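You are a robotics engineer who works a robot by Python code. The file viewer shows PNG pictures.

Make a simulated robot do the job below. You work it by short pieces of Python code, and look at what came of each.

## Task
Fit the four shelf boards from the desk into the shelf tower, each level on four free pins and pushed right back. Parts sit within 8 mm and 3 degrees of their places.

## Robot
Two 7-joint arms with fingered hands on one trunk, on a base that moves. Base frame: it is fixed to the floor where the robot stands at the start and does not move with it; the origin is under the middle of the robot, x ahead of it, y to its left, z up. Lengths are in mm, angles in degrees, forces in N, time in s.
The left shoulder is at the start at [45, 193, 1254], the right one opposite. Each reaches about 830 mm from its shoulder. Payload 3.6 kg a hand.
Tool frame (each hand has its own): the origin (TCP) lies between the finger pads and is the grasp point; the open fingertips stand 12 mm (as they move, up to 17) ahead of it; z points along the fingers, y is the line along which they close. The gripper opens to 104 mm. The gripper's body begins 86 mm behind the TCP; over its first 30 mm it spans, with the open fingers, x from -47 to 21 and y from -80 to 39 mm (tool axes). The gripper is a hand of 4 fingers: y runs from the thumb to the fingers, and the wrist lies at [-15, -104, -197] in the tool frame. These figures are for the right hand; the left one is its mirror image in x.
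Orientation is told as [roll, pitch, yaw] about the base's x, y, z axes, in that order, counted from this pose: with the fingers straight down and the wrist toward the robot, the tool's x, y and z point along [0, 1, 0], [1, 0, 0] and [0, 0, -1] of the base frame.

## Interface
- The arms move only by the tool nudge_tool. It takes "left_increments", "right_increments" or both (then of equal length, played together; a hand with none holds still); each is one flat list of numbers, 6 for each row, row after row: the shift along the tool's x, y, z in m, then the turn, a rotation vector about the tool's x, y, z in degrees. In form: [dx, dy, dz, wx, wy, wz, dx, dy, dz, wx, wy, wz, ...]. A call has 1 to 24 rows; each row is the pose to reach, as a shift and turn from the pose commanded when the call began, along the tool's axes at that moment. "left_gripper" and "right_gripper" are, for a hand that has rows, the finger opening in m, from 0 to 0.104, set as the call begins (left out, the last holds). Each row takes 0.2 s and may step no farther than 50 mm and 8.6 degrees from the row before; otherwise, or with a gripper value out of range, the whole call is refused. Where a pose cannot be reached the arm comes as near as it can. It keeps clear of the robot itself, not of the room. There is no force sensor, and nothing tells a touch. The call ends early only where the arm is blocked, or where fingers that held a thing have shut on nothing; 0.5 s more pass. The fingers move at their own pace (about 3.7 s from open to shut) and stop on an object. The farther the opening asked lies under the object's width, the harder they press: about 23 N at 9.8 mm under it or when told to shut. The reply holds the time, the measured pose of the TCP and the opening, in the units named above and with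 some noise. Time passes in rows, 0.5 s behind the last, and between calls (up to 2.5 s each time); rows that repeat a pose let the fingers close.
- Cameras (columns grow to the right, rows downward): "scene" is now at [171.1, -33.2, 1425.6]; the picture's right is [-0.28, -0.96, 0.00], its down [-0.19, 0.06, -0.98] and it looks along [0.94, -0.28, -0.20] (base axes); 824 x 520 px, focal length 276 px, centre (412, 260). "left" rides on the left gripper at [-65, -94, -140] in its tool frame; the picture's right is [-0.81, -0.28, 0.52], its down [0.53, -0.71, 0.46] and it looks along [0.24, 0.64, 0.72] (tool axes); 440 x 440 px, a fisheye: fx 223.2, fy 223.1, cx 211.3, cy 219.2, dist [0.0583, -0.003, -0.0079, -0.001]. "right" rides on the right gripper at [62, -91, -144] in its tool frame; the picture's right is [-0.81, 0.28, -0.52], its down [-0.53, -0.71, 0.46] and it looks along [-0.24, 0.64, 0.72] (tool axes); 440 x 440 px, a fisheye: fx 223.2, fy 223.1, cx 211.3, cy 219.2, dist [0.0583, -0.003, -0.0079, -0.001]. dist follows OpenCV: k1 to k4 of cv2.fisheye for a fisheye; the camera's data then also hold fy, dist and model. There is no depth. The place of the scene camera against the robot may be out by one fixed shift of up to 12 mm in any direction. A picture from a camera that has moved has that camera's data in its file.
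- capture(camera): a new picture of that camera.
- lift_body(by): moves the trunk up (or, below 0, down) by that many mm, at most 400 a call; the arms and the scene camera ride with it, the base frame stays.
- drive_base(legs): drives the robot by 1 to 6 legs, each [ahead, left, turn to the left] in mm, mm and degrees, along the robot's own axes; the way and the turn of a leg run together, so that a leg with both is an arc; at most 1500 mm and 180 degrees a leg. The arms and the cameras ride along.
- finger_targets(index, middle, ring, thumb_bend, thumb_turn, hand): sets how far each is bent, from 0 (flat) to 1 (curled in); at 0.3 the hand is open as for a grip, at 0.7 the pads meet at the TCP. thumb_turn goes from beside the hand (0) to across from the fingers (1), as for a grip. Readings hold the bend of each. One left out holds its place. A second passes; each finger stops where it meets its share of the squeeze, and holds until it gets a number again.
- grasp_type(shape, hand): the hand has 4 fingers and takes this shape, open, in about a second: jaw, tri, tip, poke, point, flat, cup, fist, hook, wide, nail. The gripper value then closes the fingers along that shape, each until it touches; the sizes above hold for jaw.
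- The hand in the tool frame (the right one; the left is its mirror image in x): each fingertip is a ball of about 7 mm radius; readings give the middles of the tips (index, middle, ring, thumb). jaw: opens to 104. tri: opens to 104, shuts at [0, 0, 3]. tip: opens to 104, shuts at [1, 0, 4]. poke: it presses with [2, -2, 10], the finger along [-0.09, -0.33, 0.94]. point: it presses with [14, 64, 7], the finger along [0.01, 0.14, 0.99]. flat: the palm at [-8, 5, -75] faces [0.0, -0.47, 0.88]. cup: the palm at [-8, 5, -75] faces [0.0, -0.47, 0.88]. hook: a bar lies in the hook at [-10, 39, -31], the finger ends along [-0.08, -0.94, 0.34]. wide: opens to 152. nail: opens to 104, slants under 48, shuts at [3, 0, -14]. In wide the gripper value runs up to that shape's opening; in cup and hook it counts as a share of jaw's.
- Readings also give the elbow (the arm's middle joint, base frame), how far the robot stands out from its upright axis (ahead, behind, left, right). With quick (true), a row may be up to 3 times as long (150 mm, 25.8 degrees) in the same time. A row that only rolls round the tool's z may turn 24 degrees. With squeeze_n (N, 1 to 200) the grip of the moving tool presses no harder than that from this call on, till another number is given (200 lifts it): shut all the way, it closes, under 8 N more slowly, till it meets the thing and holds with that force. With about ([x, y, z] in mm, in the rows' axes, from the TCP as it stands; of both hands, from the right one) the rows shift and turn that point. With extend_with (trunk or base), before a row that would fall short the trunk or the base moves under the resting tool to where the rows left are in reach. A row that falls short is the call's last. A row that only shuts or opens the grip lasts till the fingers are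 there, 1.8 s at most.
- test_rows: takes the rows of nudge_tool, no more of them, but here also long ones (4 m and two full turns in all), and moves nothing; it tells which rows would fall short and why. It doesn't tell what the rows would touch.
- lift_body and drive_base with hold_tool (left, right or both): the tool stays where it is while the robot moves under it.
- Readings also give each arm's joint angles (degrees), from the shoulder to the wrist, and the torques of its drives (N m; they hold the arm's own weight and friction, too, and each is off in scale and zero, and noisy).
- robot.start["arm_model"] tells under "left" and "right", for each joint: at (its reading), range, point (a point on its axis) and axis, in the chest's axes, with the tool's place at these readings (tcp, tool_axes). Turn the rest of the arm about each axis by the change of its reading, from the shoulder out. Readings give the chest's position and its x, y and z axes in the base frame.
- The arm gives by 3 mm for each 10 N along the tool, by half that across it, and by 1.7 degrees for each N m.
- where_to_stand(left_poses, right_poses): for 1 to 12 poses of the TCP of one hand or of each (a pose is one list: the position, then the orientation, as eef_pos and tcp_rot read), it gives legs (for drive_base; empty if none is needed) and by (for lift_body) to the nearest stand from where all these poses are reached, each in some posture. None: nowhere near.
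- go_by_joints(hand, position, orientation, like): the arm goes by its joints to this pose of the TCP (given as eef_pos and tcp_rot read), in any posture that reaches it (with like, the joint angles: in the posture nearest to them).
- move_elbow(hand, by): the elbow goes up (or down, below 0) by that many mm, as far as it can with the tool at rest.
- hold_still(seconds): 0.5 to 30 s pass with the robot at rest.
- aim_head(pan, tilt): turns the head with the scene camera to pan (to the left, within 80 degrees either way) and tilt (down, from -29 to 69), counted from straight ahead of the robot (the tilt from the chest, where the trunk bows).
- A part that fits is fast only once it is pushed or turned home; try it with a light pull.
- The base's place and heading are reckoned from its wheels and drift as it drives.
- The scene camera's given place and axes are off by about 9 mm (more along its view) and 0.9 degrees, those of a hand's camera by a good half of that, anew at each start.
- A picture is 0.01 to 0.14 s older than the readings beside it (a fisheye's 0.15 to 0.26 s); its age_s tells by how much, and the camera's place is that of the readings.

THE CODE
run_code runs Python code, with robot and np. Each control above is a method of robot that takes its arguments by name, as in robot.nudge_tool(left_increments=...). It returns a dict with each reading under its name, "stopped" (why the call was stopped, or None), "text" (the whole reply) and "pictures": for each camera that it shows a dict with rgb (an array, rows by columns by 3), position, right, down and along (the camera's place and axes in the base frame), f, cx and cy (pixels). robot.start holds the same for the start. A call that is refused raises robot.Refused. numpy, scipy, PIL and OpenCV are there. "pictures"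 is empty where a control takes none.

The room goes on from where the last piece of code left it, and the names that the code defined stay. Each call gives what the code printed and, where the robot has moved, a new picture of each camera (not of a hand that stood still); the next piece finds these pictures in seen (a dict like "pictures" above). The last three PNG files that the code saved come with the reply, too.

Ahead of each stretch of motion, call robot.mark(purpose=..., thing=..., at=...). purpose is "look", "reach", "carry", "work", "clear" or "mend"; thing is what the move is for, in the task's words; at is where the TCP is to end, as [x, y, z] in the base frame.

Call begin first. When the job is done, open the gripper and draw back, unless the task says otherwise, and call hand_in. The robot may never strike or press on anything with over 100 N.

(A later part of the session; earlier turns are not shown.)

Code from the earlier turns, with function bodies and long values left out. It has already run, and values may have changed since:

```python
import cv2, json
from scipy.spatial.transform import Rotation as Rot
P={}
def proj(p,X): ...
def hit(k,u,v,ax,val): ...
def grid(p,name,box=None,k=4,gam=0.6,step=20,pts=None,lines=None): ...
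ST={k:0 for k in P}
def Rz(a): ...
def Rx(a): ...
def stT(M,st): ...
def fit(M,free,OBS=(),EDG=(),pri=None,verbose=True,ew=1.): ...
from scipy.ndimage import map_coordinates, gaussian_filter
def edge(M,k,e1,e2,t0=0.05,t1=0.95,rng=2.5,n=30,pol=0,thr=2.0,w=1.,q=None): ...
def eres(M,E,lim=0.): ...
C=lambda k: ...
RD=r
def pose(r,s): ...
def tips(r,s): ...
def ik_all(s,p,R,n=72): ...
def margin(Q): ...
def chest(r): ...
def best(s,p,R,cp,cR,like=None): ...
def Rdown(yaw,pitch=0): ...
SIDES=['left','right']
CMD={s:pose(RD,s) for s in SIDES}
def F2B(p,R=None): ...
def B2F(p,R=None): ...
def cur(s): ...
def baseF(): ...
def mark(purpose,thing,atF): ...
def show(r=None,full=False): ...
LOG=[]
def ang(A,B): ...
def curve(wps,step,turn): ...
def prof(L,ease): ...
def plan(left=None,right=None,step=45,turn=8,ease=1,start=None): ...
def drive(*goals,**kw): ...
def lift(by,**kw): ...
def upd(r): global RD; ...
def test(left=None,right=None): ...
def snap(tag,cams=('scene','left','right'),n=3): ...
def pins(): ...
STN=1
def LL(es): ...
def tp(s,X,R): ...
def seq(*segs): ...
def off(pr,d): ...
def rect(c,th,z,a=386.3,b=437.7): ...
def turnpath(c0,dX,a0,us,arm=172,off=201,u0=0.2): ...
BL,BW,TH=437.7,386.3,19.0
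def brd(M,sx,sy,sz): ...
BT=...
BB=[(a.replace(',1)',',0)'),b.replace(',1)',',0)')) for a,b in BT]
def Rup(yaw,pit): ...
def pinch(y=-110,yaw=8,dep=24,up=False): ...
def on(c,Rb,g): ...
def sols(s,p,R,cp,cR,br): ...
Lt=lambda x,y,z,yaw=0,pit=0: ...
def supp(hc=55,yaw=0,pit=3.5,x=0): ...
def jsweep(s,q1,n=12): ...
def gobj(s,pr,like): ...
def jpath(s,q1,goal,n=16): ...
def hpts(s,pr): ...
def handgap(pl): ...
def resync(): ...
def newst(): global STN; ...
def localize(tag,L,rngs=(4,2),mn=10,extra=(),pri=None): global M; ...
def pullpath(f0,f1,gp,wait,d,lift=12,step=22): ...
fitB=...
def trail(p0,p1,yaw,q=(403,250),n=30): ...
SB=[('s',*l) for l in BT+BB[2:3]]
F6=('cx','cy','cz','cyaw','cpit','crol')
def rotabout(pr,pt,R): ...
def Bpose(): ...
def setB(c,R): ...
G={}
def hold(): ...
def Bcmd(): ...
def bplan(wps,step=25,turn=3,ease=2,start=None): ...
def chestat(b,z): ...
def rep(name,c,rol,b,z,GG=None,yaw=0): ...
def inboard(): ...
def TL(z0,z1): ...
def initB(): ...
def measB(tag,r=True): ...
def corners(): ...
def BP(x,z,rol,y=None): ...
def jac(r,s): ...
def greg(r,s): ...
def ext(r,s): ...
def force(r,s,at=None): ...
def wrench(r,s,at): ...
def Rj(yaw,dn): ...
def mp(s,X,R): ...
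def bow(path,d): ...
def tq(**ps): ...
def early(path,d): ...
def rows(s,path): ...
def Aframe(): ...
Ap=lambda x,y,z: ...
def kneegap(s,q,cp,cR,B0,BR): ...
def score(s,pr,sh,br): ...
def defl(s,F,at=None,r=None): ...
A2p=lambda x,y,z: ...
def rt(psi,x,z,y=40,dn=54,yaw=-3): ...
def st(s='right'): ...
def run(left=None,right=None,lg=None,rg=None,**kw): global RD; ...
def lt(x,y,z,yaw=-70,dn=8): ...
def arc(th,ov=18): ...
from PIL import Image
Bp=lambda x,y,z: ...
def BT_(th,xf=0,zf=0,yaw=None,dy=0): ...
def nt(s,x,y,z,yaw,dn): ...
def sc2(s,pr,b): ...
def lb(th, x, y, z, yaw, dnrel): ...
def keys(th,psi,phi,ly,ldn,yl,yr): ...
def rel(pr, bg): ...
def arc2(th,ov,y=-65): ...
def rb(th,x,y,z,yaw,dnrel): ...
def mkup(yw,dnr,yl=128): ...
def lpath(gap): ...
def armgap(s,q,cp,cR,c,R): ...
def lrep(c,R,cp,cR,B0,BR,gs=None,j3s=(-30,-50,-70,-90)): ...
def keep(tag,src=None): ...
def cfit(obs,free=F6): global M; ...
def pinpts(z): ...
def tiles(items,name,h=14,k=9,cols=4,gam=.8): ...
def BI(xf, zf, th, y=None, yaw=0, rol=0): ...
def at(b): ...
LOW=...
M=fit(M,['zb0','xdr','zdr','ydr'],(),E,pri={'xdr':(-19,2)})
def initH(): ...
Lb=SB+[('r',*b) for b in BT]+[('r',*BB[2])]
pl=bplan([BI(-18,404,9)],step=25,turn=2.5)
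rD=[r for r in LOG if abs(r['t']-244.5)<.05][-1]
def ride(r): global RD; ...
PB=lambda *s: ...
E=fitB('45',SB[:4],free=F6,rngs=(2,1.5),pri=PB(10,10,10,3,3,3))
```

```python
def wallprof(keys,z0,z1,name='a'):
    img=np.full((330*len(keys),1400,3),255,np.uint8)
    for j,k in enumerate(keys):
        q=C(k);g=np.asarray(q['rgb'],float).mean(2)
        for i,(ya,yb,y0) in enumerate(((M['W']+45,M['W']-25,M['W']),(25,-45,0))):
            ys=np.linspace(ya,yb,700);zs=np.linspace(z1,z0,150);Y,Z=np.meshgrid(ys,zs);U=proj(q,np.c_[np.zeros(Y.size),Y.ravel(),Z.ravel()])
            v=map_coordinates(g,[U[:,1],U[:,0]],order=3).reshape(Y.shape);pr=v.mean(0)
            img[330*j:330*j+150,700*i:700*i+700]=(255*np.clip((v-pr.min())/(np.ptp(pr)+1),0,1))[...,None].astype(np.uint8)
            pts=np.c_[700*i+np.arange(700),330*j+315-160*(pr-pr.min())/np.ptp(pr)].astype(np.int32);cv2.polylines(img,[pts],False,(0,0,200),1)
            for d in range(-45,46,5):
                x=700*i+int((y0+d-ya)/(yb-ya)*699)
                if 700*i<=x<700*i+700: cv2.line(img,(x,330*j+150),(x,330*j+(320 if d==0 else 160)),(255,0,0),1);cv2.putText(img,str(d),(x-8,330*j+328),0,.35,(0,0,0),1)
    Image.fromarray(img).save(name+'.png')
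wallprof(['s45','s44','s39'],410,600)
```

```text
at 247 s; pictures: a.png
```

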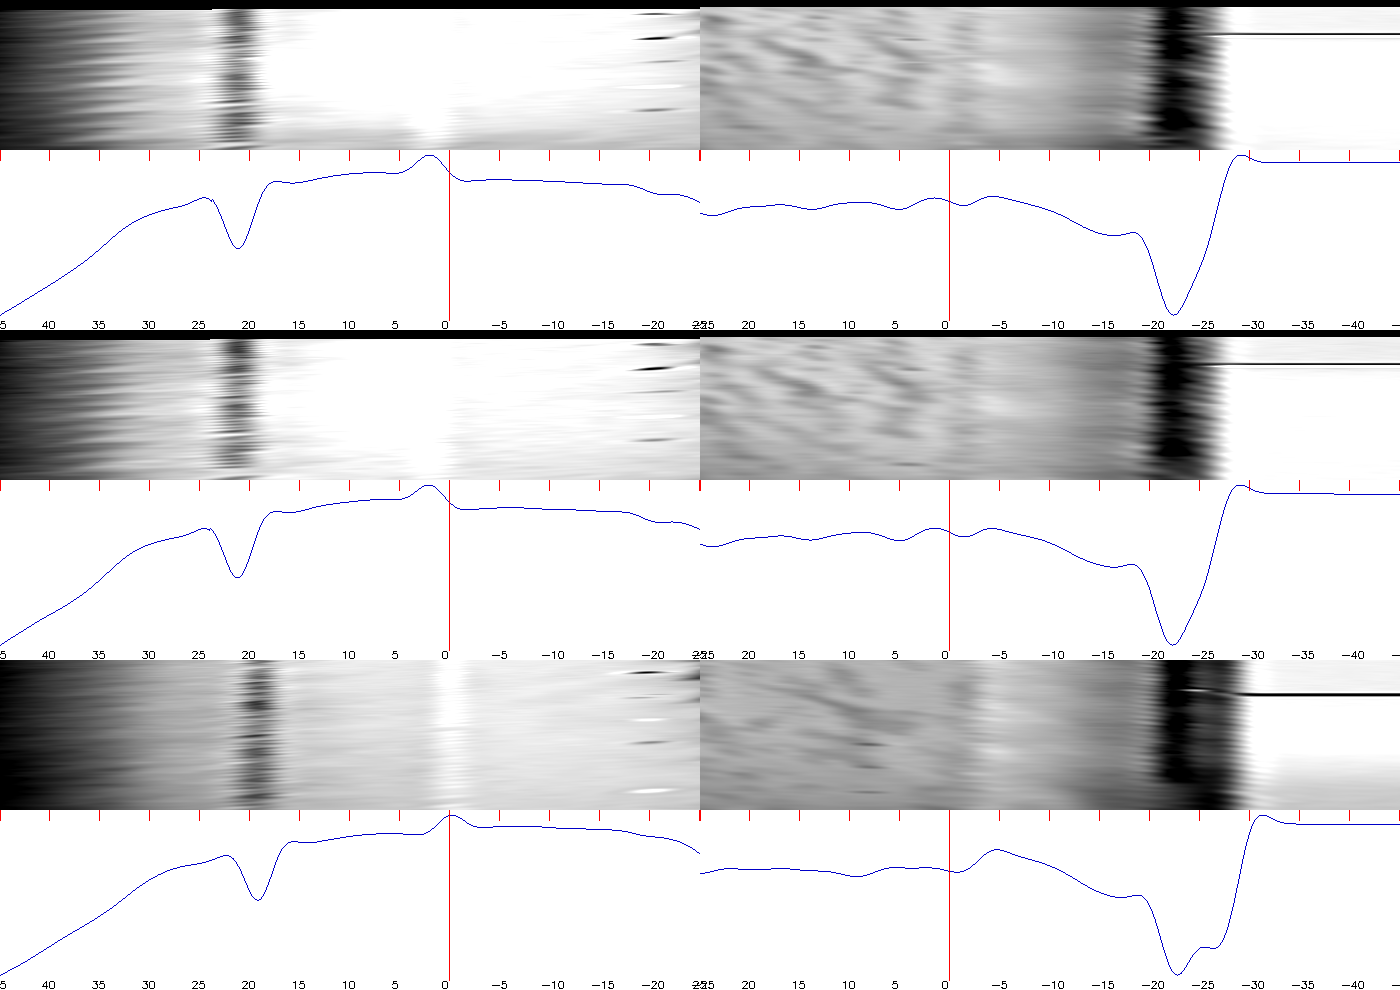

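```python
hold()
def meas(tag,loc=None,rngs=(3,1.5)):
    snap(tag,cams=('scene',))
    if loc: localize(tag,loc,rngs=(2,1.5))
    E=fitB(tag,SB[:4],free=F6,rngs=rngs,pri=PB(6,6,6,2,2,1.5));inboard();corners();return E
goal=BI(-9,402,9,y=194.6,rol=-.3)
pl=bplan([goal],step=6,turn=1,ease=1);print(len(pl['left']),tq(**pl))
if tq(**pl)=='ok' and run(**pl):
    show();setB(*goal);E=meas('46')
```

```text
hold {'left': array([-59. ,  20.7,  65.3]), 'right': array([-185.9,  -39.9,   15.2])} [-0.5 -4.   3.7] [-26.8   7.2  56.3]
4 ok
t 248.0 stopped None base [-883.5   72.2    0.7] chest [-735.   71.  788.] bow 47.6 travel [0.0, 536.0] out [696.0, 289.0, 425.0, 335.0]
  left [-273.6  215.1  502. ] err [-0.3 -0.5 -7.8] [ 0.8  2.8 -0.4] w 167.6 bend [0.0, 0.0, 0.0, 0.12, 0.02] elbow [-662.  416.  509.] 
      q [58.0, 33.8, -54.9, 91.7, 72.4, 52.7, 137.5] tq [20.63, 3.23, 11.47, 12.84, -3.6, 4.43, -0.16]
  right [-403.5  155.9  479.6] err [ 2.8  1.1 -1. ] [-0.2 -0.  -0.2] w 15.7 bend [0.63, 0.62, 0.63, 0.67, 1.0] elbow [-534. -198.  536.] 
      q [85.0, 20.0, -86.9, 131.7, -3.7, -90.4, -110.3] tq [7.53, -2.48, 4.02, 5.82, -0.73, 0.42, 0.07]
  ! left joints allow a turn about the tool's z of [60.0, -20.0]
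  ! right joints allow a turn about the tool's z of [130.0, -70.0]
cx=-224.46±0.87; cy=190.44±0.46; cz=434.10±0.97; cyaw=-1.20±0.18; cpit=9.87±0.15; crol=0.14±0.31 rms 0.12
left [[20.2, 18.3, -3.4], [27.5, -5.4, -4.3], [13.3, -24.8, -3.8], [-112.3, 143.7, -6.4]]
right [[-176.3, -41.4, -2.1], [-183.7, -26.1, -3.6], [-195.8, -14.5, -2.9], [-181.9, -36.6, 25.9]]
hn [[-8.9, 104.8, -0.7], [13.1, 116.0, -2.6], [34.7, 105.6, -1.1], [-108.5, -47.7, 10.8]] cam [-186.8  111.2  -39.6] wrist [-232.    40.3  -84.5]
gaps rear L/R 10.9 -7.3 front L/R 1.9 1.7 | rear X [ -4.8 -13. ] front X [-435.9 -444.1] | bottom z RL,RR,FL,FR [397.1 396.1 472.1 471.1]
at 248 s; pictures: scene, right, left
```

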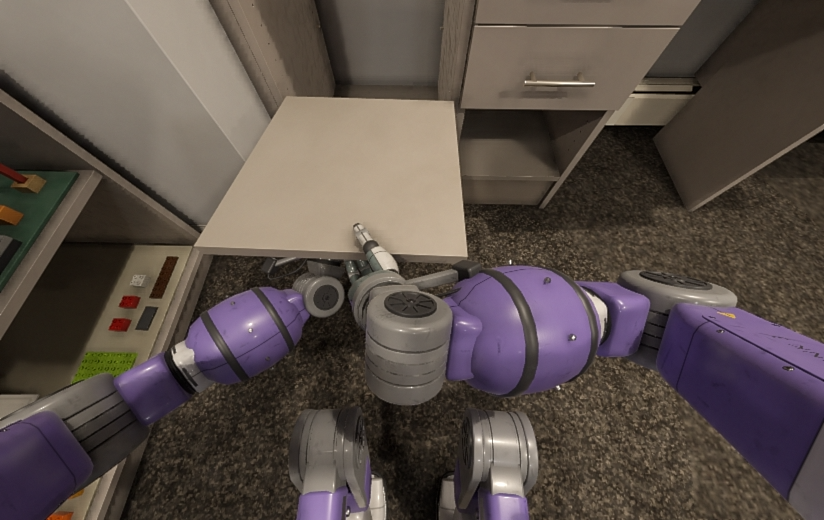

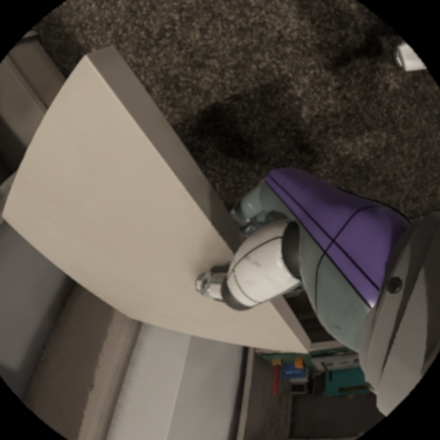

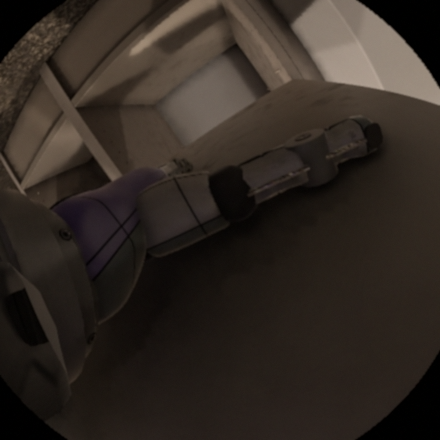

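```python
hold();c,R=Bpose();f0=c+R@[BL/2,0,0];print(f0)
W_=[BI(f0[0]+dx,f0[2]+dz,M['cpit']-dz/7.2,y=f0[1]+dy,yaw=yw,rol=M['crol']) for dx,dy,dz,yw in [(4,1,1,-1.2),(7,6,3,-1.2),(8,11.5,4,-1.2),(11,12.5,5,-1.1),(18,12,6,-.8),(28,11,6,-.4),(36,10,6,-.1)]]
pl={s:[on(c_,R_,G[s]) for c_,R_ in W_] for s in SIDES}
mark('carry','shelf board',on(*BI(420,375,9),G['right'])[0])
if tq(**pl)=='ok' and run(**pl):
    show();st();st('left');setB(*W_[-1]);E=meas('47',rngs=(4,2,1.5))
    grid(C('s47'),'a',(240,40,480,150),k=6,gam=.9,lines=LL(BT))
```

```text
hold {'left': array([-61.6,  24.3,  66.1]), 'right': array([-186.4,  -39.4,   14.8])} [-1.1 -4.9  4.9] [-26.8   7.2  56.3]
[ -8.897 185.936 396.577]
t 249.9 stopped None base [-883.6   72.2    0.7] chest [-735.   72.  788.] bow 47.6 travel [0.0, 536.0] out [733.0, 289.0, 412.0, 340.0]
  left [-239.   220.1  505.9] err [ 0.4 -0.4 -6.1] [ 0.8  2.8 -0.6] w 164.0 bend [0.0, 0.0, 0.0, 0.1, 0.01] elbow [-638.  407.  509.] 
      q [62.5, 31.0, -54.1, 85.2, 71.4, 51.5, 140.8] tq [21.49, 3.57, 11.89, 11.23, -2.94, 4.19, -0.21]
  right [-377.1  159.8  480.9] err [-6.2  2.6  0.1] [0.6 0.3 0.1] w 16.9 bend [0.6, 0.63, 0.65, 0.67, 1.0] elbow [-525. -203.  544.] 
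      q [87.4, 21.2, -84.5, 128.1, 0.0, -84.3, -111.8] tq [12.0, 3.54, 8.5, 1.63, -2.16, -1.24, 0.05]
  ! left joints allow a turn about the tool's z of [50.0, -20.0]
  ! right joints allow a turn about the tool's z of [160.0, -80.0]
t 249.9 err [-6.2  2.6  0.1] [0.6 0.3 0.1] tau [ 3.6  4.5  3.8 -2.9 -1.7 -1.5  0.2] F [ 9.4 -5.6  0.3] tips [[77.3, 193.2, 460.0], [71.0, 208.9, 464.5], [61.0, 221.6, 468.1], [77.9, 196.5, 491.4]] [0.6, 0.63, 0.65, 0.67, 1.0]
t 249.9 err [ 0.4 -0.4 -6.1] [ 0.8  2.8 -0.6] tau [11.5 -0.9  7.1  5.9 -2.3  3.6 -0.1] F [ 6.3 -0.7 17.3] tips [[286.5, 244.0, 431.8], [291.9, 217.6, 424.9], [277.4, 199.5, 424.4], [161.7, 372.3, 451.0]] [0.0, 0.0, 0.0, 0.1, 0.01]
cx=-199.64±8.39; cy=188.92±1.22; cz=464.81±4.28; cyaw=-6.82±0.31; cpit=13.10±0.37; crol=-2.43±0.76 rms 0.84
left [[34.8, 36.2, -24.3], [46.3, 11.4, -29.8], [35.7, -8.9, -33.6], [-111.8, 140.1, -34.3]]
right [[-162.9, -51.1, -45.1], [-172.8, -36.9, -42.1], [-185.4, -26.3, -40.9], [-170.0, -49.1, -14.4]]
hn [[-15.0, 105.1, -1.0], [9.1, 117.3, -7.7], [30.2, 107.7, -9.2], [-108.1, -48.5, 11.2]] cam [-178.8  101.   -73.8] wrist [-212.7   27.  -123.4]
gaps rear L/R 34.2 -28.2 front L/R -16.4 22.4 | rear X [33.1 -9. ] front X [-390.2 -432.3] | bottom z RL,RR,FL,FR [407.2 423.2 506.4 522.4]
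at 250 s; pictures: scene, right, left, a.png
```

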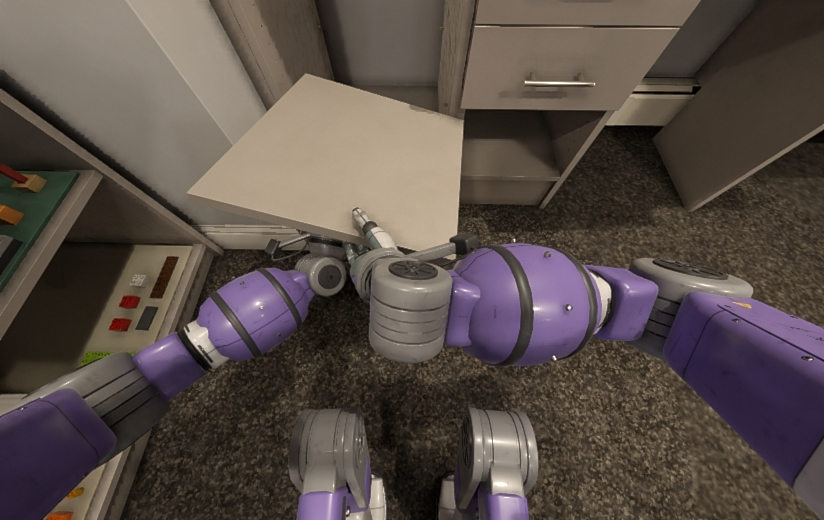

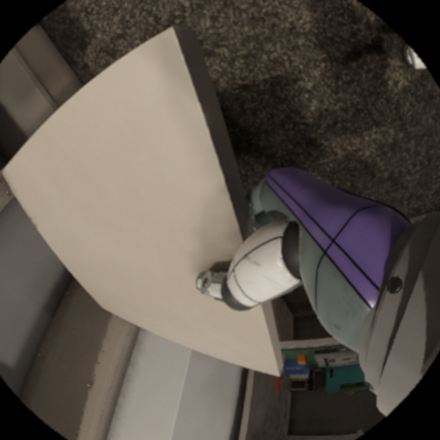

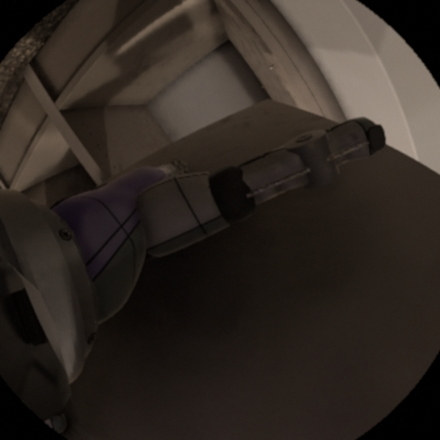

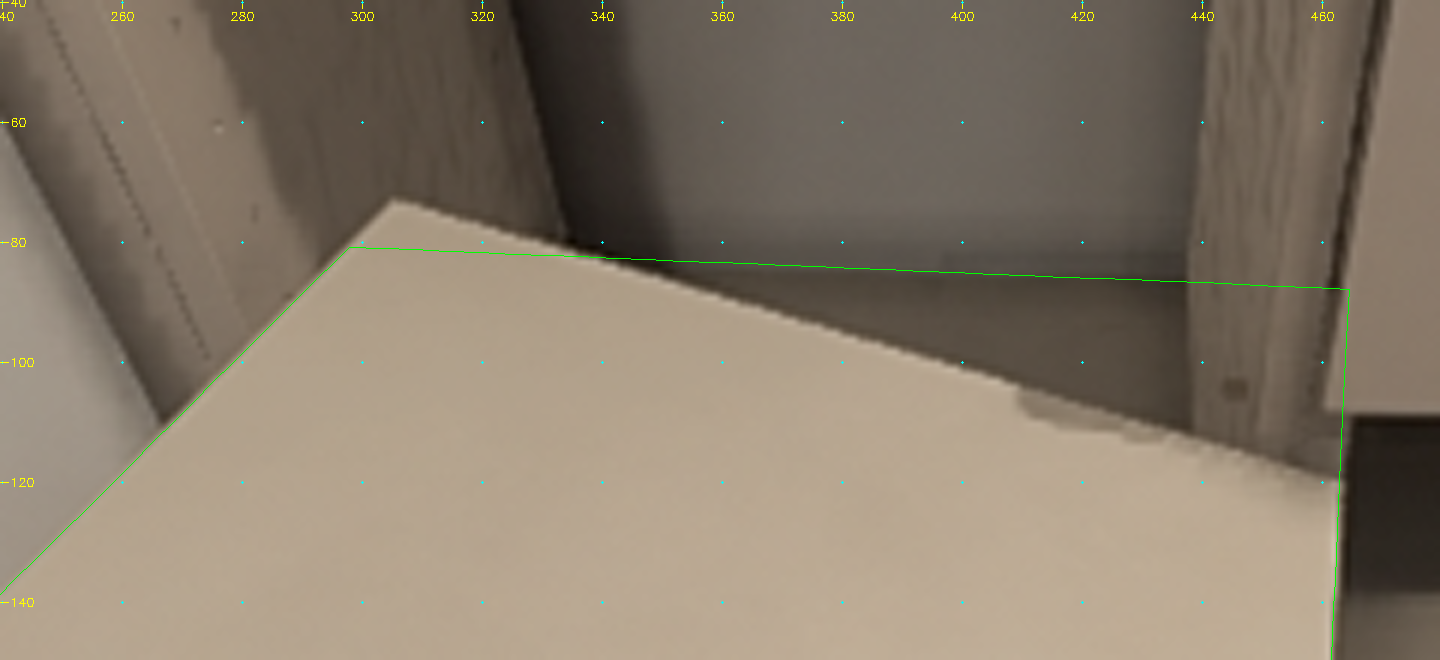

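```python
setB(*BI(25,400,10,y=165,yaw=-9,rol=10))
cfit([('s47',(-1,1,1),(187.5,191)),('s47',(1,-1,1),(463.3,120)),('s47',(1,1,1),(305.3,72.7)),('r47',(-1,-1,1),(173,27)),('r47',(1,-1,1),(4,172)),('r47',(1,1,1),(101,308)),('r47',(-1,1,1),(281,376))])
E=fitB('47',Lb,free=F6,rngs=(3,2),pri=PB(8,8,8,2,2,2));inboard();corners()
E=fitB('47',SB[:4],free=F6,rngs=(3,1.5),pri=PB(8,8,8,2,2,2));inboard();corners()
c,R=Bpose();com=c+R@[0,0,9.5];print('com',com,'\nleft tips',(B2F(tips(RD,'left'))-com).round(1),'\nright tips',(B2F(tips(RD,'right'))-com).round(1),'FR corner',brd(M,1,-1,1))
grid(C('s47'),'a',(170,50,490,300),k=4,gam=.8,lines=LL(BT),pts=B2F(tips(RD,'left')))
grid(C('l47'),'c',(40,0,440,300),k=3,lines=LL(BB))
a=np.asarray(RD['pictures']['scene']['rgb']) if RD['pictures'] else None
if a is not None: Image.fromarray(np.vstack([a[50:270,170:490],P['s47']['rgb'][50:270,170:490],seen['scene']['rgb'][50:270,170:490]])).resize((640,1320)).save('b.png')
```

```text
Traceback (most recent call last):
  File "code110", line 3, in cfit
    M=fit(M,list(free),[(k,'brd(M,%d,%d,%d)'%c_,np.array(uv,float)) for k,c_,uv in obs],(),pri={k:(M[k],s) for k,s in zip(F6,(30,30,30,8,8,8))})
  File "code7", line 67, in fit
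    s=least_squares(res,[M[k] for k in free],loss='soft_l1',x_scale='jac')
  File "code7", line 60, in res
    N=dict(M);N.update(zip(free,x));C={k:camF(N,k) for k in ks};r=[]
                                         ~~~~^^^^^
  File "code7", line 18, in camF
    p=P[k];c={'s':'scene','l':'left','r':'right'}[k[0]]
      ~^^^
KeyError: 'r47'
at 250 s; pictures: none, as the robot has not moved
```

```python
for c_ in ('left','right'): P[c_[0]+'47']=dict(seen[c_]);ST[c_[0]+'47']=STN
setB(*BI(25,400,10,y=165,yaw=-9,rol=10))
cfit([('s47',(-1,1,1),(187.5,191)),('s47',(1,-1,1),(463.3,120)),('s47',(1,1,1),(305.3,72.7)),('r47',(-1,-1,1),(173,27)),('r47',(1,-1,1),(4,172)),('r47',(1,1,1),(101,308)),('r47',(-1,1,1),(281,376))])
E=fitB('47',Lb,free=F6,rngs=(3,2),pri=PB(8,8,8,2,2,2));inboard();corners()
E=fitB('47',SB[:4],free=F6,rngs=(3,1.5),pri=PB(8,8,8,2,2,2));inboard();corners()
c,R=Bpose();com=c+R@[0,0,9.5];print('com',com,'\nleft tips',(B2F(tips(RD,'left'))-com).round(1),'\nright tips',(B2F(tips(RD,'right'))-com).round(1),'FR corner',brd(M,1,-1,1))
grid(C('s47'),'a',(170,50,490,300),k=4,gam=.8,lines=LL(BT),pts=B2F(tips(RD,'left')))
grid(C('l47'),'c',(40,0,440,300),k=3,lines=LL(BB))
a=np.asarray(RD['pictures']['scene']['rgb']) if RD['pictures'] else P['s47']['rgb']
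Image.fromarray(np.vstack([a[50:270,170:490],P['s47']['rgb'][50:270,170:490],seen['scene']['rgb'][50:270,170:490]])).resize((640,1320)).save('b.png')
```

```text
cx=-192.40±0.58; cy=181.05±0.57; cz=428.86±0.81; cyaw=-6.60±0.19; cpit=12.74±0.18; crol=11.08±0.30 rms 1.65
cx=-195.01±0.36; cy=181.11±0.30; cz=431.89±0.57; cyaw=-6.77±0.09; cpit=12.68±0.11; crol=10.01±0.19 rms 0.45
s47 brd(M,-1,1,1) | brd(M,-1,-1,1) 25 0.38 0.76
s47 brd(M,-1,1,0) | brd(M,-1,-1,0) 11 -0.15 0.89
left [[22.0, 42.5, -2.6], [33.4, 17.1, -2.6], [22.8, -3.5, -2.0], [-124.6, 142.2, -33.7]]
right [[-175.8, -46.8, -2.7], [-185.7, -32.3, -2.7], [-198.3, -21.7, -3.8], [-182.7, -38.2, 26.9]]
hn [[-15.0, 105.1, -1.0], [9.1, 117.3, -7.7], [30.2, 107.7, -9.2], [-108.1, -48.5, 11.2]] cam [-191.9   95.6  -63.3] wrist [-226.2   12.7  -95.6]
gaps rear L/R 46.0 -35.8 front L/R -4.3 14.5 | rear X [ 46.8 -12.7] front X [-377.3 -436.8] | bottom z RL,RR,FL,FR [416.6 351.1 512.7 447.2]
cx=-195.86±0.88; cy=179.90±0.51; cz=431.40±0.97; cyaw=-7.16±0.20; cpit=12.71±0.15; crol=10.58±0.32 rms 0.1
left [[22.3, 44.0, -2.7], [33.9, 18.7, -2.5], [23.4, -2.0, -1.6], [-125.0, 142.3, -34.9]]
right [[-174.9, -46.6, -1.6], [-184.9, -32.2, -1.8], [-197.6, -21.6, -3.0], [-181.9, -37.7, 27.9]]
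hn [[-15.0, 105.1, -1.0], [9.1, 117.3, -7.7], [30.2, 107.7, -9.2], [-108.1, -48.5, 11.2]] cam [-192.    95.   -63.9] wrist [-225.8   11.5  -95.2]
gaps rear L/R 49.3 -38.1 front L/R -4.0 15.1 | rear X [ 47.4 -15.5] front X [-376.3 -439.1] | bottom z RL,RR,FL,FR [417.9 348.7 514.1 444.9]
com [-194.044  177.911  440.51 ] 
left tips [[  26.4   42.5   -8.7]
 [  33.5   16.5  -15.6]
 [  20.2   -2.5  -16.1]
 [-106.4  162.6   10.4]] 
right tips [[-179.   -21.6   19.4]
 [-186.4   -6.4   24. ]
 [-197.2    5.7   27.6]
 [-178.6  -18.3   50.9]] FR corner [-11.819 -38.109 366.879]
at 250 s; pictures: a.png, c.png, b.png
```

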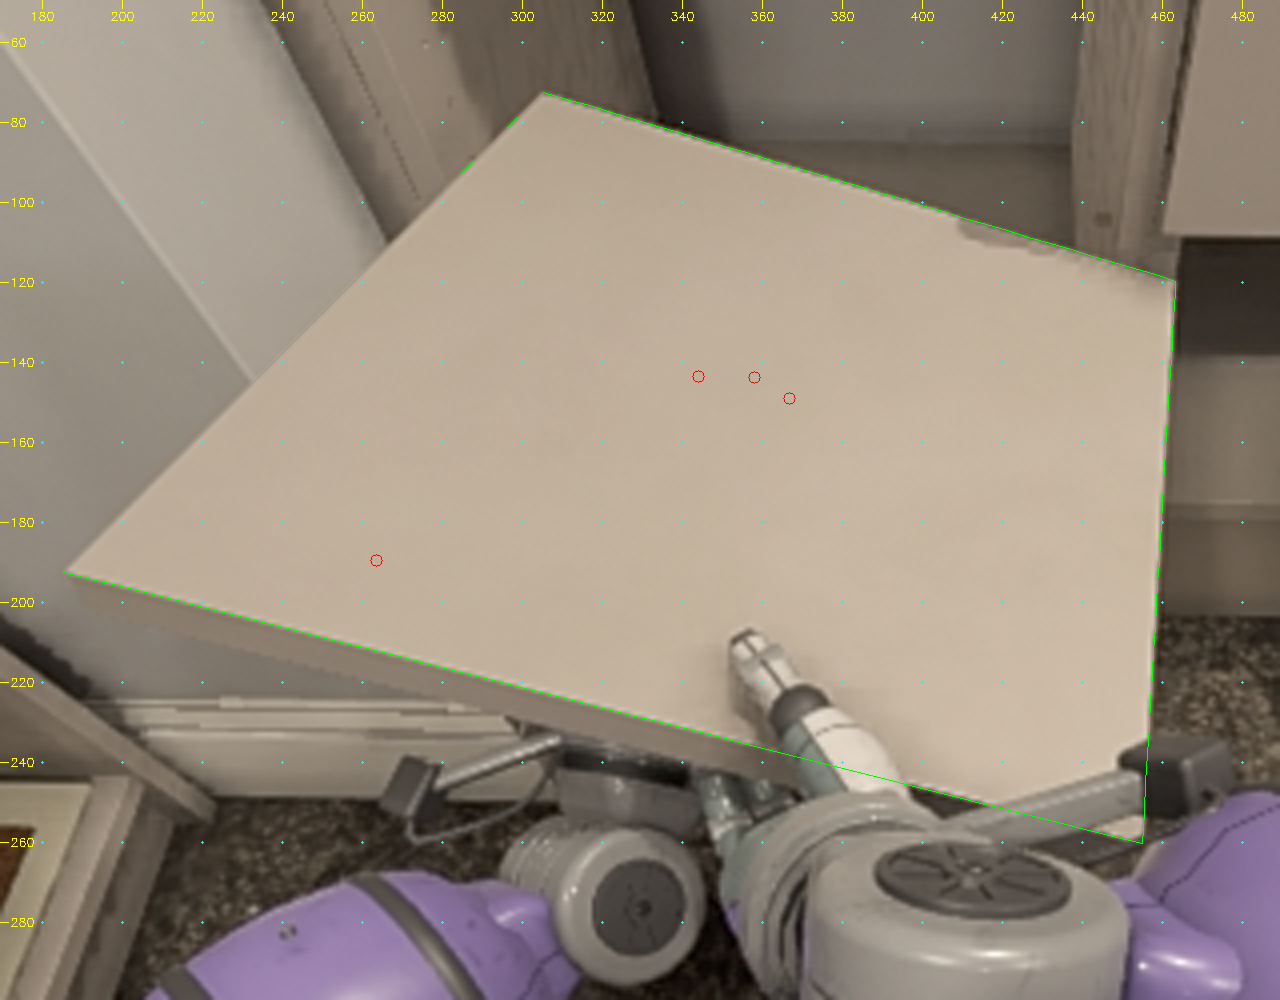

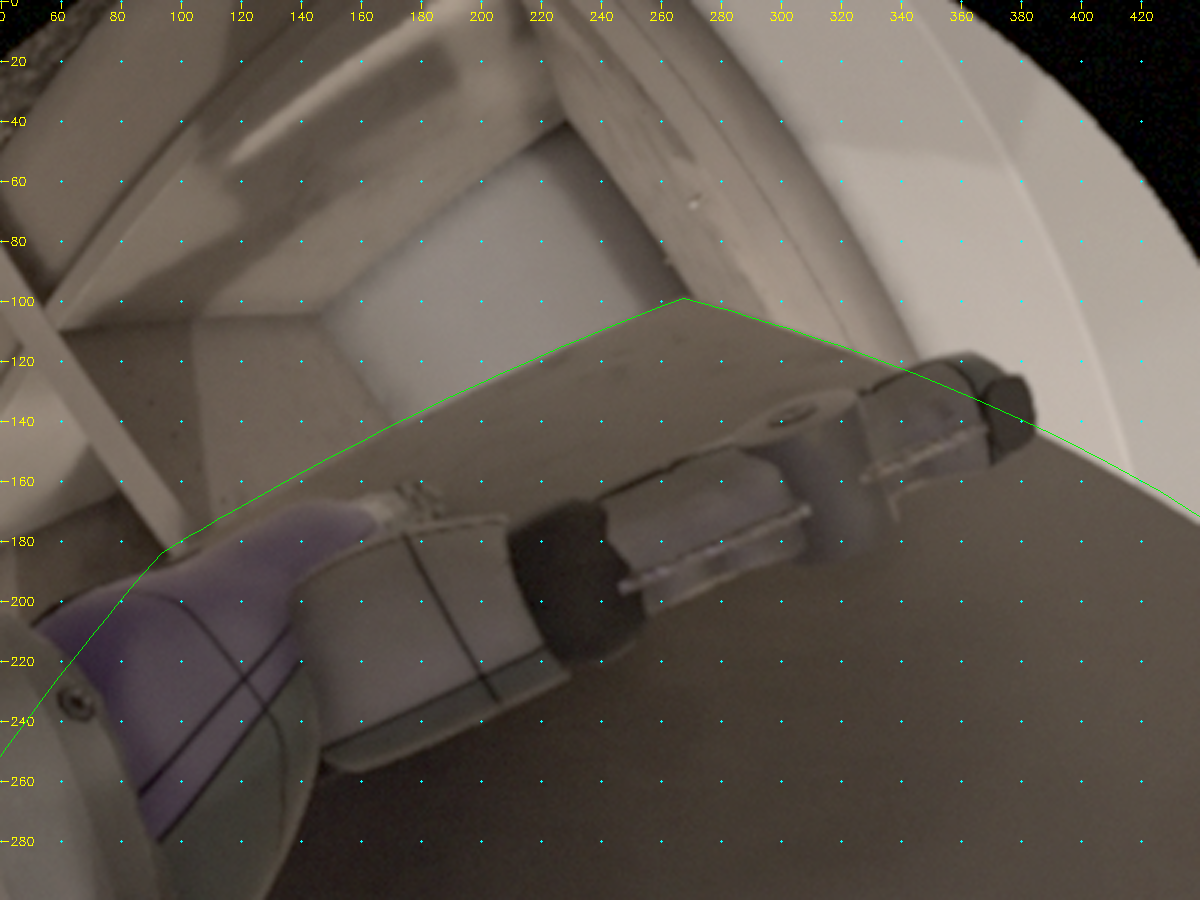

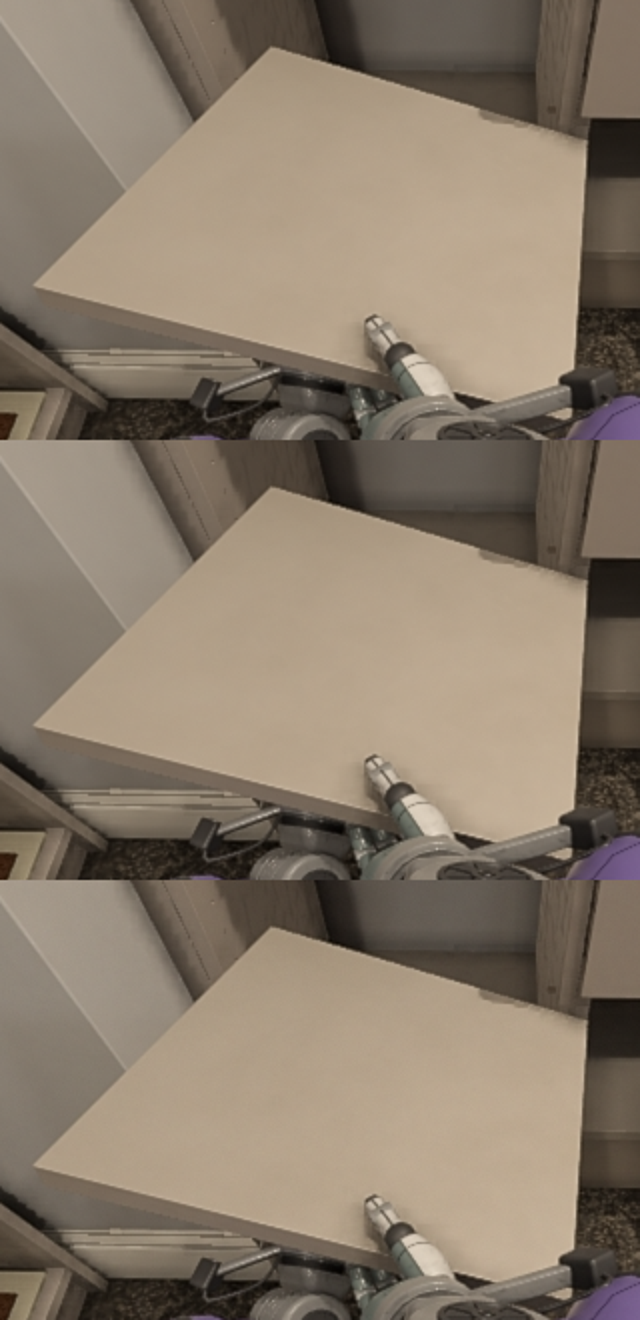

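```python
hold();c,R=Bpose();f0=c+R@[BL/2,0,0];print(f0)
gr0=G['right'];pm,_=B2F(*pose(RD,'right'));gr1=(R.T@(pm+[-1.5,-.5,.5]-c),Rx(-1.5)@pinch(-35,32,39,True)[1])
print(gr0[0],gr1[0],np.degrees(Rot.from_matrix(gr1[1]@gr0[1].T).as_rotvec()))
W_=[(c,R),BI(-3,358,11,y=152,yaw=-7,rol=1.5),BI(-16,362,9,y=170,yaw=-4,rol=-2.5),BI(-27,398,7.5,y=200,yaw=3,rol=-2.5)]
f,L=curve(W_,11,2.6);ts=prof(L,1);fg,_=curve([gr0,gr1],5,5)
pl={'left':[on(*f(t),G['left']) for t in ts],'right':[on(*f(t),fg(min(1,(i+1)/4))) for i,t in enumerate(ts)]}
cp,cR=B2F(*chest(RD));ok=True
for s in SIDES:
    q=np.array(RD[s+'_joint angles'])
    for w in pl[s][1::2]:
        b=best(s,*w,cp,cR,like=q);print(s,b);q=b[0];ok&=b[1]>5
print(len(ts),handgap(pl),[(f(t)[0]+f(t)[1]@[BL/2,-BW/2,TH]).round().tolist() for t in ts])
mark('mend','shelf board',pl['right'][-1][0])
if ok and tq(**pl)=='ok' and run(**pl):
    show();st();st('left');setB(*W_[-1])
```

```text
hold {'left': array([-64.8,  46.8,  60.4]), 'right': array([-177.5,  -41.7,   18.6])} [-12.7  -7.4  12.6] [-26.8   7.2  56.3]
[ 15.96  153.274 383.267]
[-177.469  -41.688   18.589] [-185.34   -40.785   17.253] [ 9.263  6.328 -3.528]
left (array([ 62.,  27., -54.,  79.,  67.,  57., 147.]), 25)
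left (array([ 61.,  25., -54.,  76.,  66.,  62., 151.]), 21)
left (array([ 59.,  23., -54.,  74.,  66.,  67., 153.]), 19)
left (array([ 58.,  22., -54.,  76.,  68.,  71., 150.]), 22)
left (array([ 57.,  22., -54.,  81.,  70.,  73., 143.]), 29)
right (array([  86.,   21.,  -85.,  127.,    0.,  -84., -109.]), 17)
right (array([  84.,   20.,  -85.,  127.,   -1.,  -85., -108.]), 17)
right (array([  86.,   20.,  -90.,  127.,   -1.,  -88., -108.]), 17)
right (array([  86.,   23.,  -91.,  130.,   -2.,  -87., -111.]), 14)
right (array([  89.,   26.,  -92.,  135.,    1.,  -85., -113.]), 9)
11 [91, 92, 93, 95, 95, 95, 95, 95, 95, 95, 95] [[-13.0, -39.0, 366.0], [-15.0, -40.0, 364.0], [-18.0, -41.0, 365.0], [-22.0, -41.0, 368.0], [-24.0, -38.0, 375.0], [-25.0, -30.0, 382.0], [-25.0, -21.0, 389.0], [-21.0, -10.0, 396.0], [-18.0, -1.0, 408.0], [-15.0, 5.0, 419.0], [-13.0, 8.0, 425.0]]
STOPPED/SHORT stopped in row 7 (right hand): the held thing left the tool; the commanded pose is now the measured one ['stopped in row 7 (right hand): the held thing left the tool; the commanded pose is now the measured one']
t 251.7 stopped stopped in row 7 (right hand): the held thing left the tool; the commanded pose is now the measured one base [-883.5   72.2    0.7] chest [-736.   72.  788.] bow 47.6 travel [0.0, 537.0] out [713.0, 289.0, 386.0, 333.0]
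  left [-266.4  233.4  474.6] err [ 36.4  -1.6 -18.2] [  6.    1.6 -11.3] w 166.3 bend [0.0, 0.0, 0.0, 0.07, 0.0] elbow [-640.  383.  495.] 
      q [61.3, 25.9, -56.1, 74.2, 64.6, 65.1, 153.4] tq [16.25, -2.28, 6.17, 8.47, -0.49, 0.63, 0.01]
  right [-401.2  158.6  450. ] err [ 21.4  19.4 -19.6] [  4.    3.  -10.1] w 0.1 bend [0.68, 0.69, 0.7, 0.7, 1.0] elbow [-537. -197.  528.] 
      q [83.4, 20.1, -86.2, 127.1, -1.5, -86.2, -109.0] tq [8.03, -1.39, 4.25, 5.21, -0.64, 0.3, -0.02]
  ! left joints allow a turn about the tool's z of [40.0, -20.0]
  ! right joints allow a turn about the tool's z of [130.0, -80.0]
  ! stopped in row 7 (right hand) the held thing left the tool; the commanded pose is now the measured one
at 252 s; pictures: scene, right, left
```

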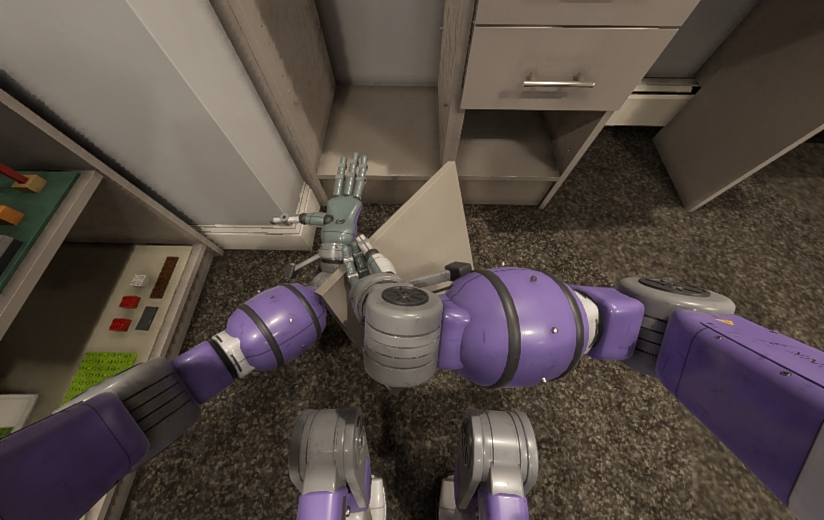

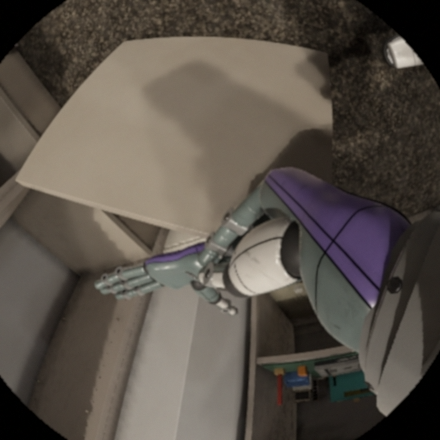

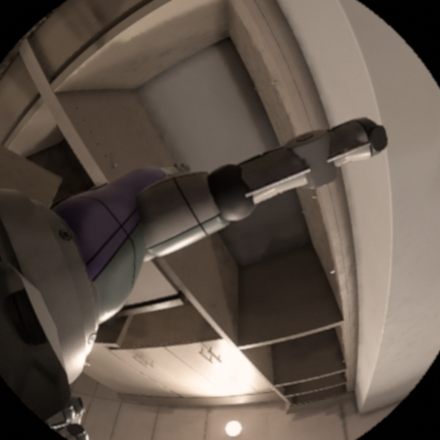

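```python
snap('48')
grid(C('s48'),'a',(250,130,540,420),k=4,gam=.7)
grid(C('r48'),'b',(0,0,440,340),k=3,gam=.7)
grid(C('l48'),'c',(0,100,220,440),k=3,gam=.6)
```

```text
at 252 s; pictures: a.png, b.png, c.png
```

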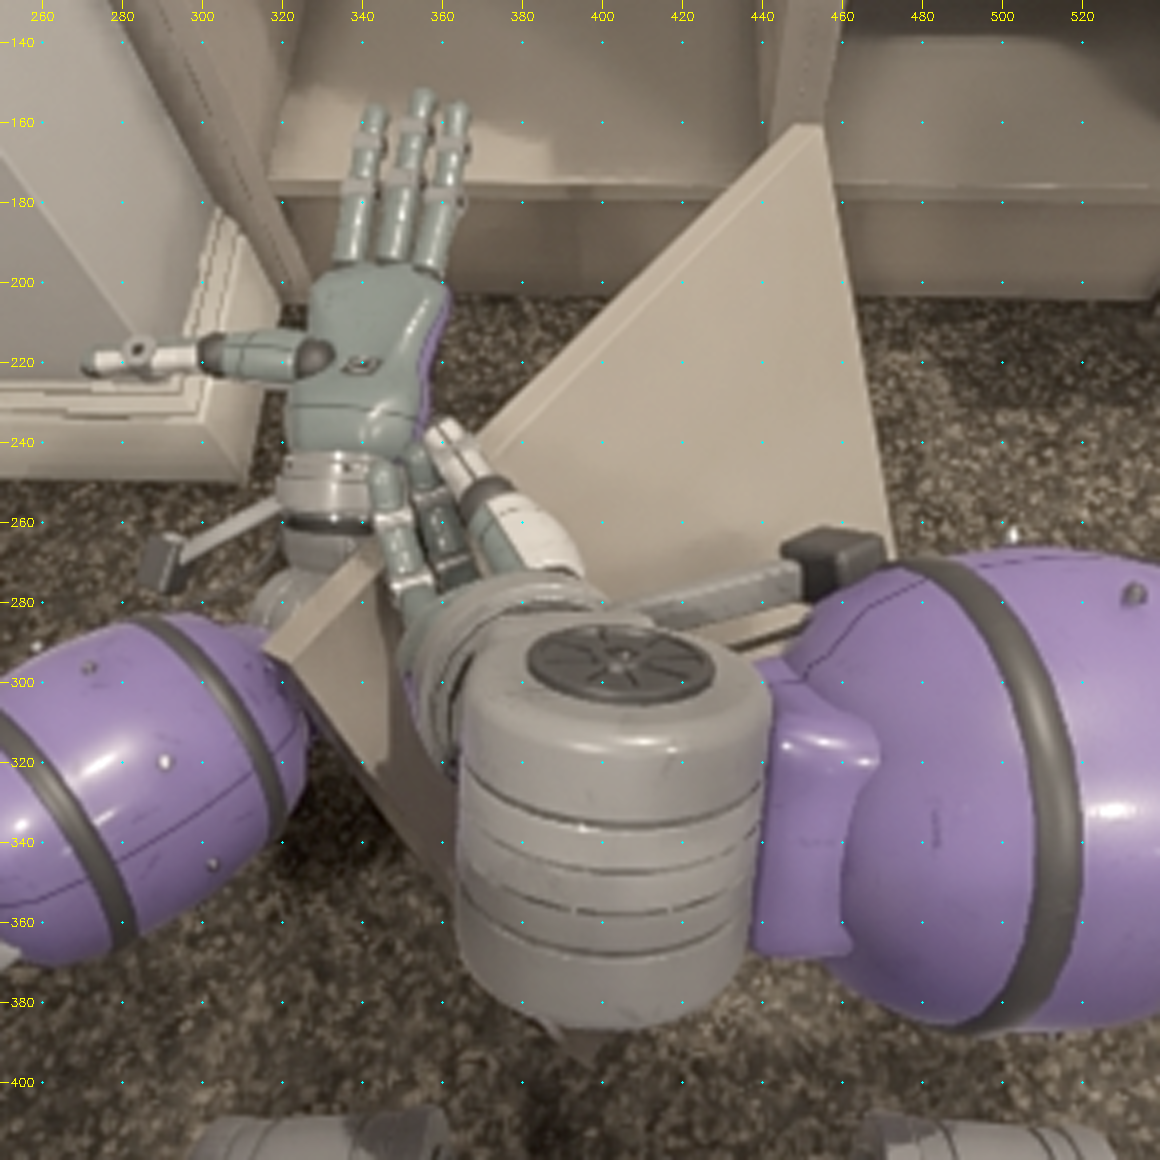

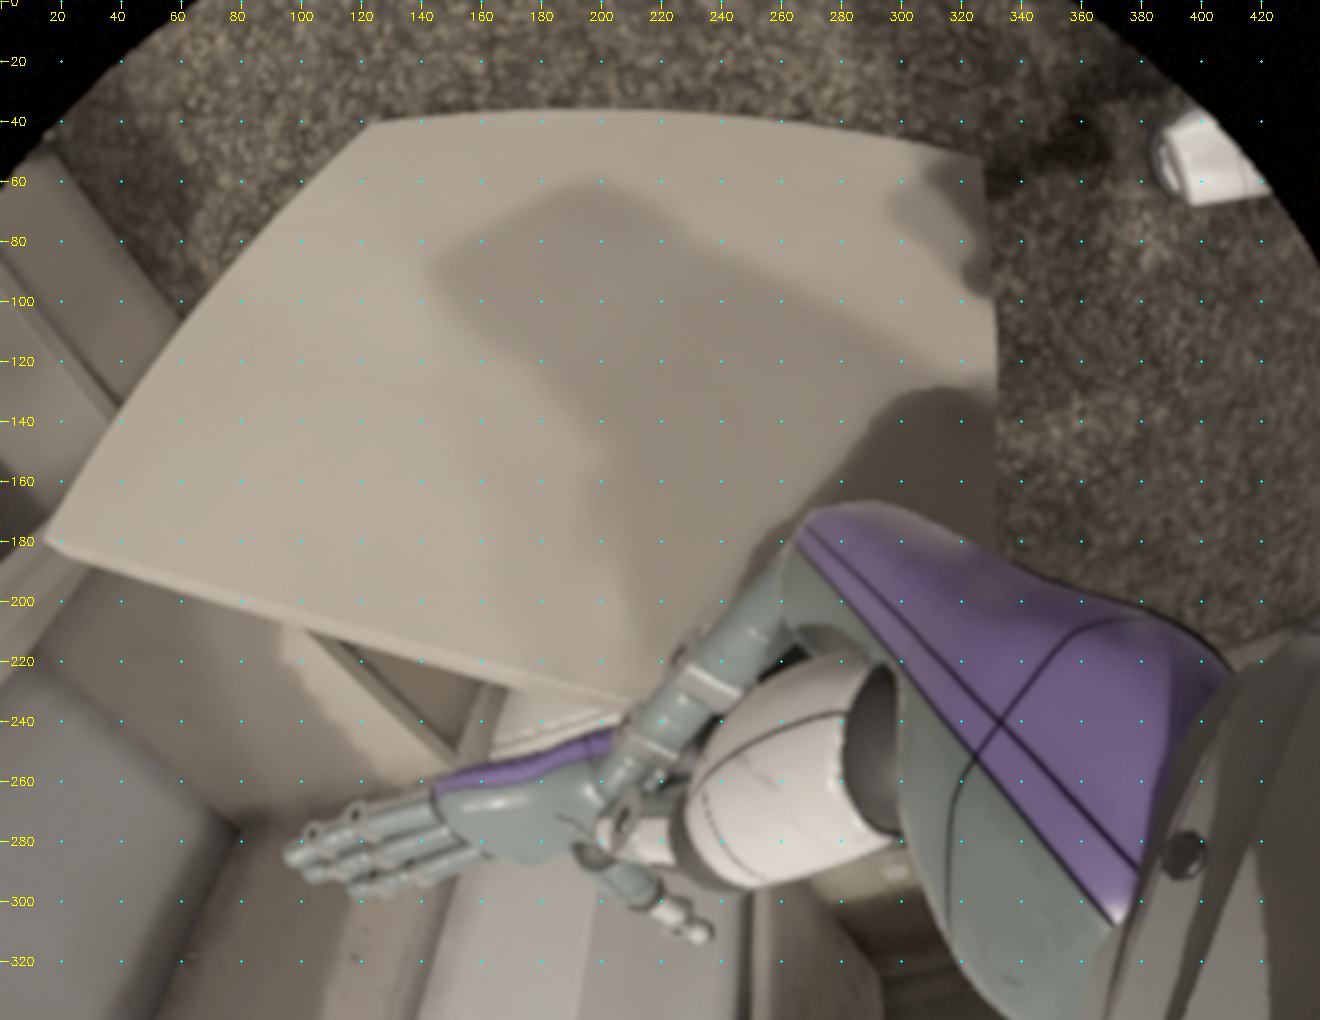

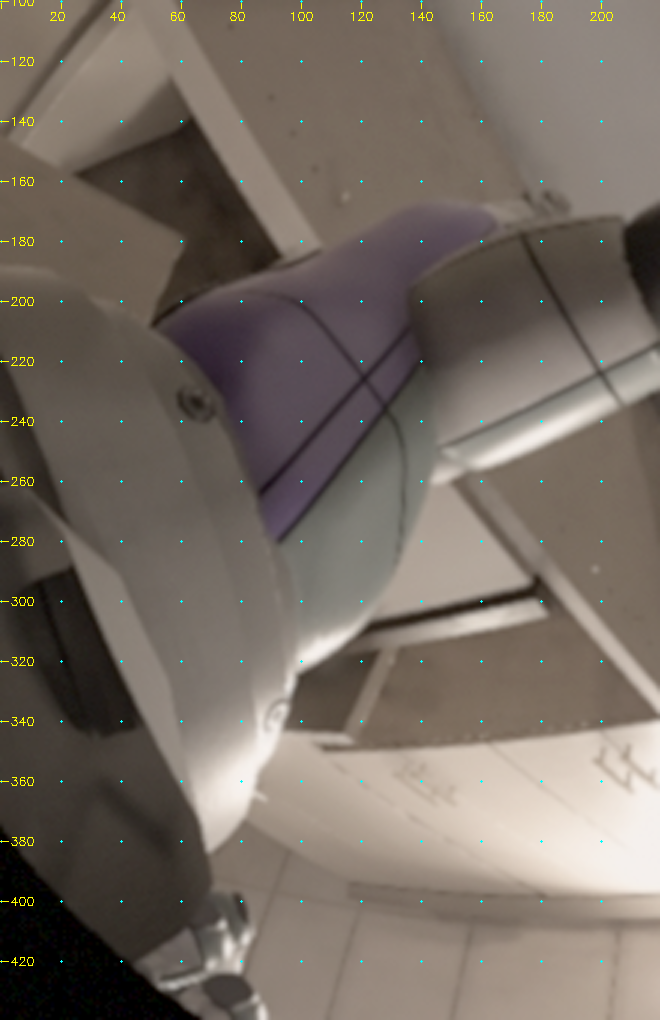

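```python
q=C('r48');a,b=hit(q,123,40,2,8),hit(q,326,52,2,8);print(a,b,np.linalg.norm(a-b))
yw=np.degrees(np.arctan2(*(a-b)[1::-1]));R=Rz(yw)@Rx(70);setB((a+b)/2+R@[0,BW/2,-TH],R)
cfit([('s48',(1,1,1),(455,161)),('s48',(1,1,0),(448,160)),('s48',(-1,1,1),(322,296)),('s48',(-1,1,0),(315,292)),('r48',(1,1,1),(15,179)),('r48',(1,-1,1),(123,40)),('r48',(-1,-1,1),(326,52))])
inboard();print(np.array([brd(M,sx,sy,sz) for sx in(1,-1) for sy in(1,-1) for sz in(0,1)]).round());st('left')
grid(C('s48'),'a',(250,130,540,420),k=4,gam=.7,lines=LL(BT+BB))
grid(C('r48'),'b',(0,0,440,340),k=3,gam=.7,lines=LL(BT))
```

```text
[-273.  -121.3    8. ] [-654.7  125.1    8. ] 454.3213070063961
cx=-367.99±0.82; cy=63.21±0.90; cz=206.94±1.61; cyaw=-32.73±0.23; cpit=11.12±0.19; crol=64.15±0.38 rms 0.93
left [[23.3, 291.2, -115.7], [41.7, 290.4, -98.7], [39.2, 284.0, -76.5], [-150.0, 260.9, -160.3]]
right [[-116.8, 220.0, 38.0], [-132.0, 223.5, 30.3], [-147.7, 226.7, 24.9], [-123.5, 233.2, 40.4]]
hn [[-11.7, 104.5, 0.7], [10.5, 116.1, -0.2], [31.2, 105.6, 1.9], [-108.2, -48.8, 11.1]] cam [-187.2  201.3 -109.2] wrist [-178.9  134.5  -41.7]
[[-114.   -0.  335.]
 [-122.  -15.  343.]
 [-261. -106.   -6.]
 [-269. -121.    2.]
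 [-475.  232.  420.]
 [-483.  217.  428.]
 [-622.  127.   79.]
 [-630.  111.   87.]]
t 251.7 err [0. 0. 0.] [0. 0. 0.] tau [ 6.7 -5.9  2.1  3.4  0.1 -0.   0.1] F [13.9 -3.3  3.9] tips [[264.9, 248.1, 410.1], [271.2, 224.1, 413.0], [256.3, 206.7, 417.5], [136.8, 376.0, 397.7]] [0.0, 0.0, 0.0, 0.07, 0.0]
at 252 s; pictures: a.png, b.png
```

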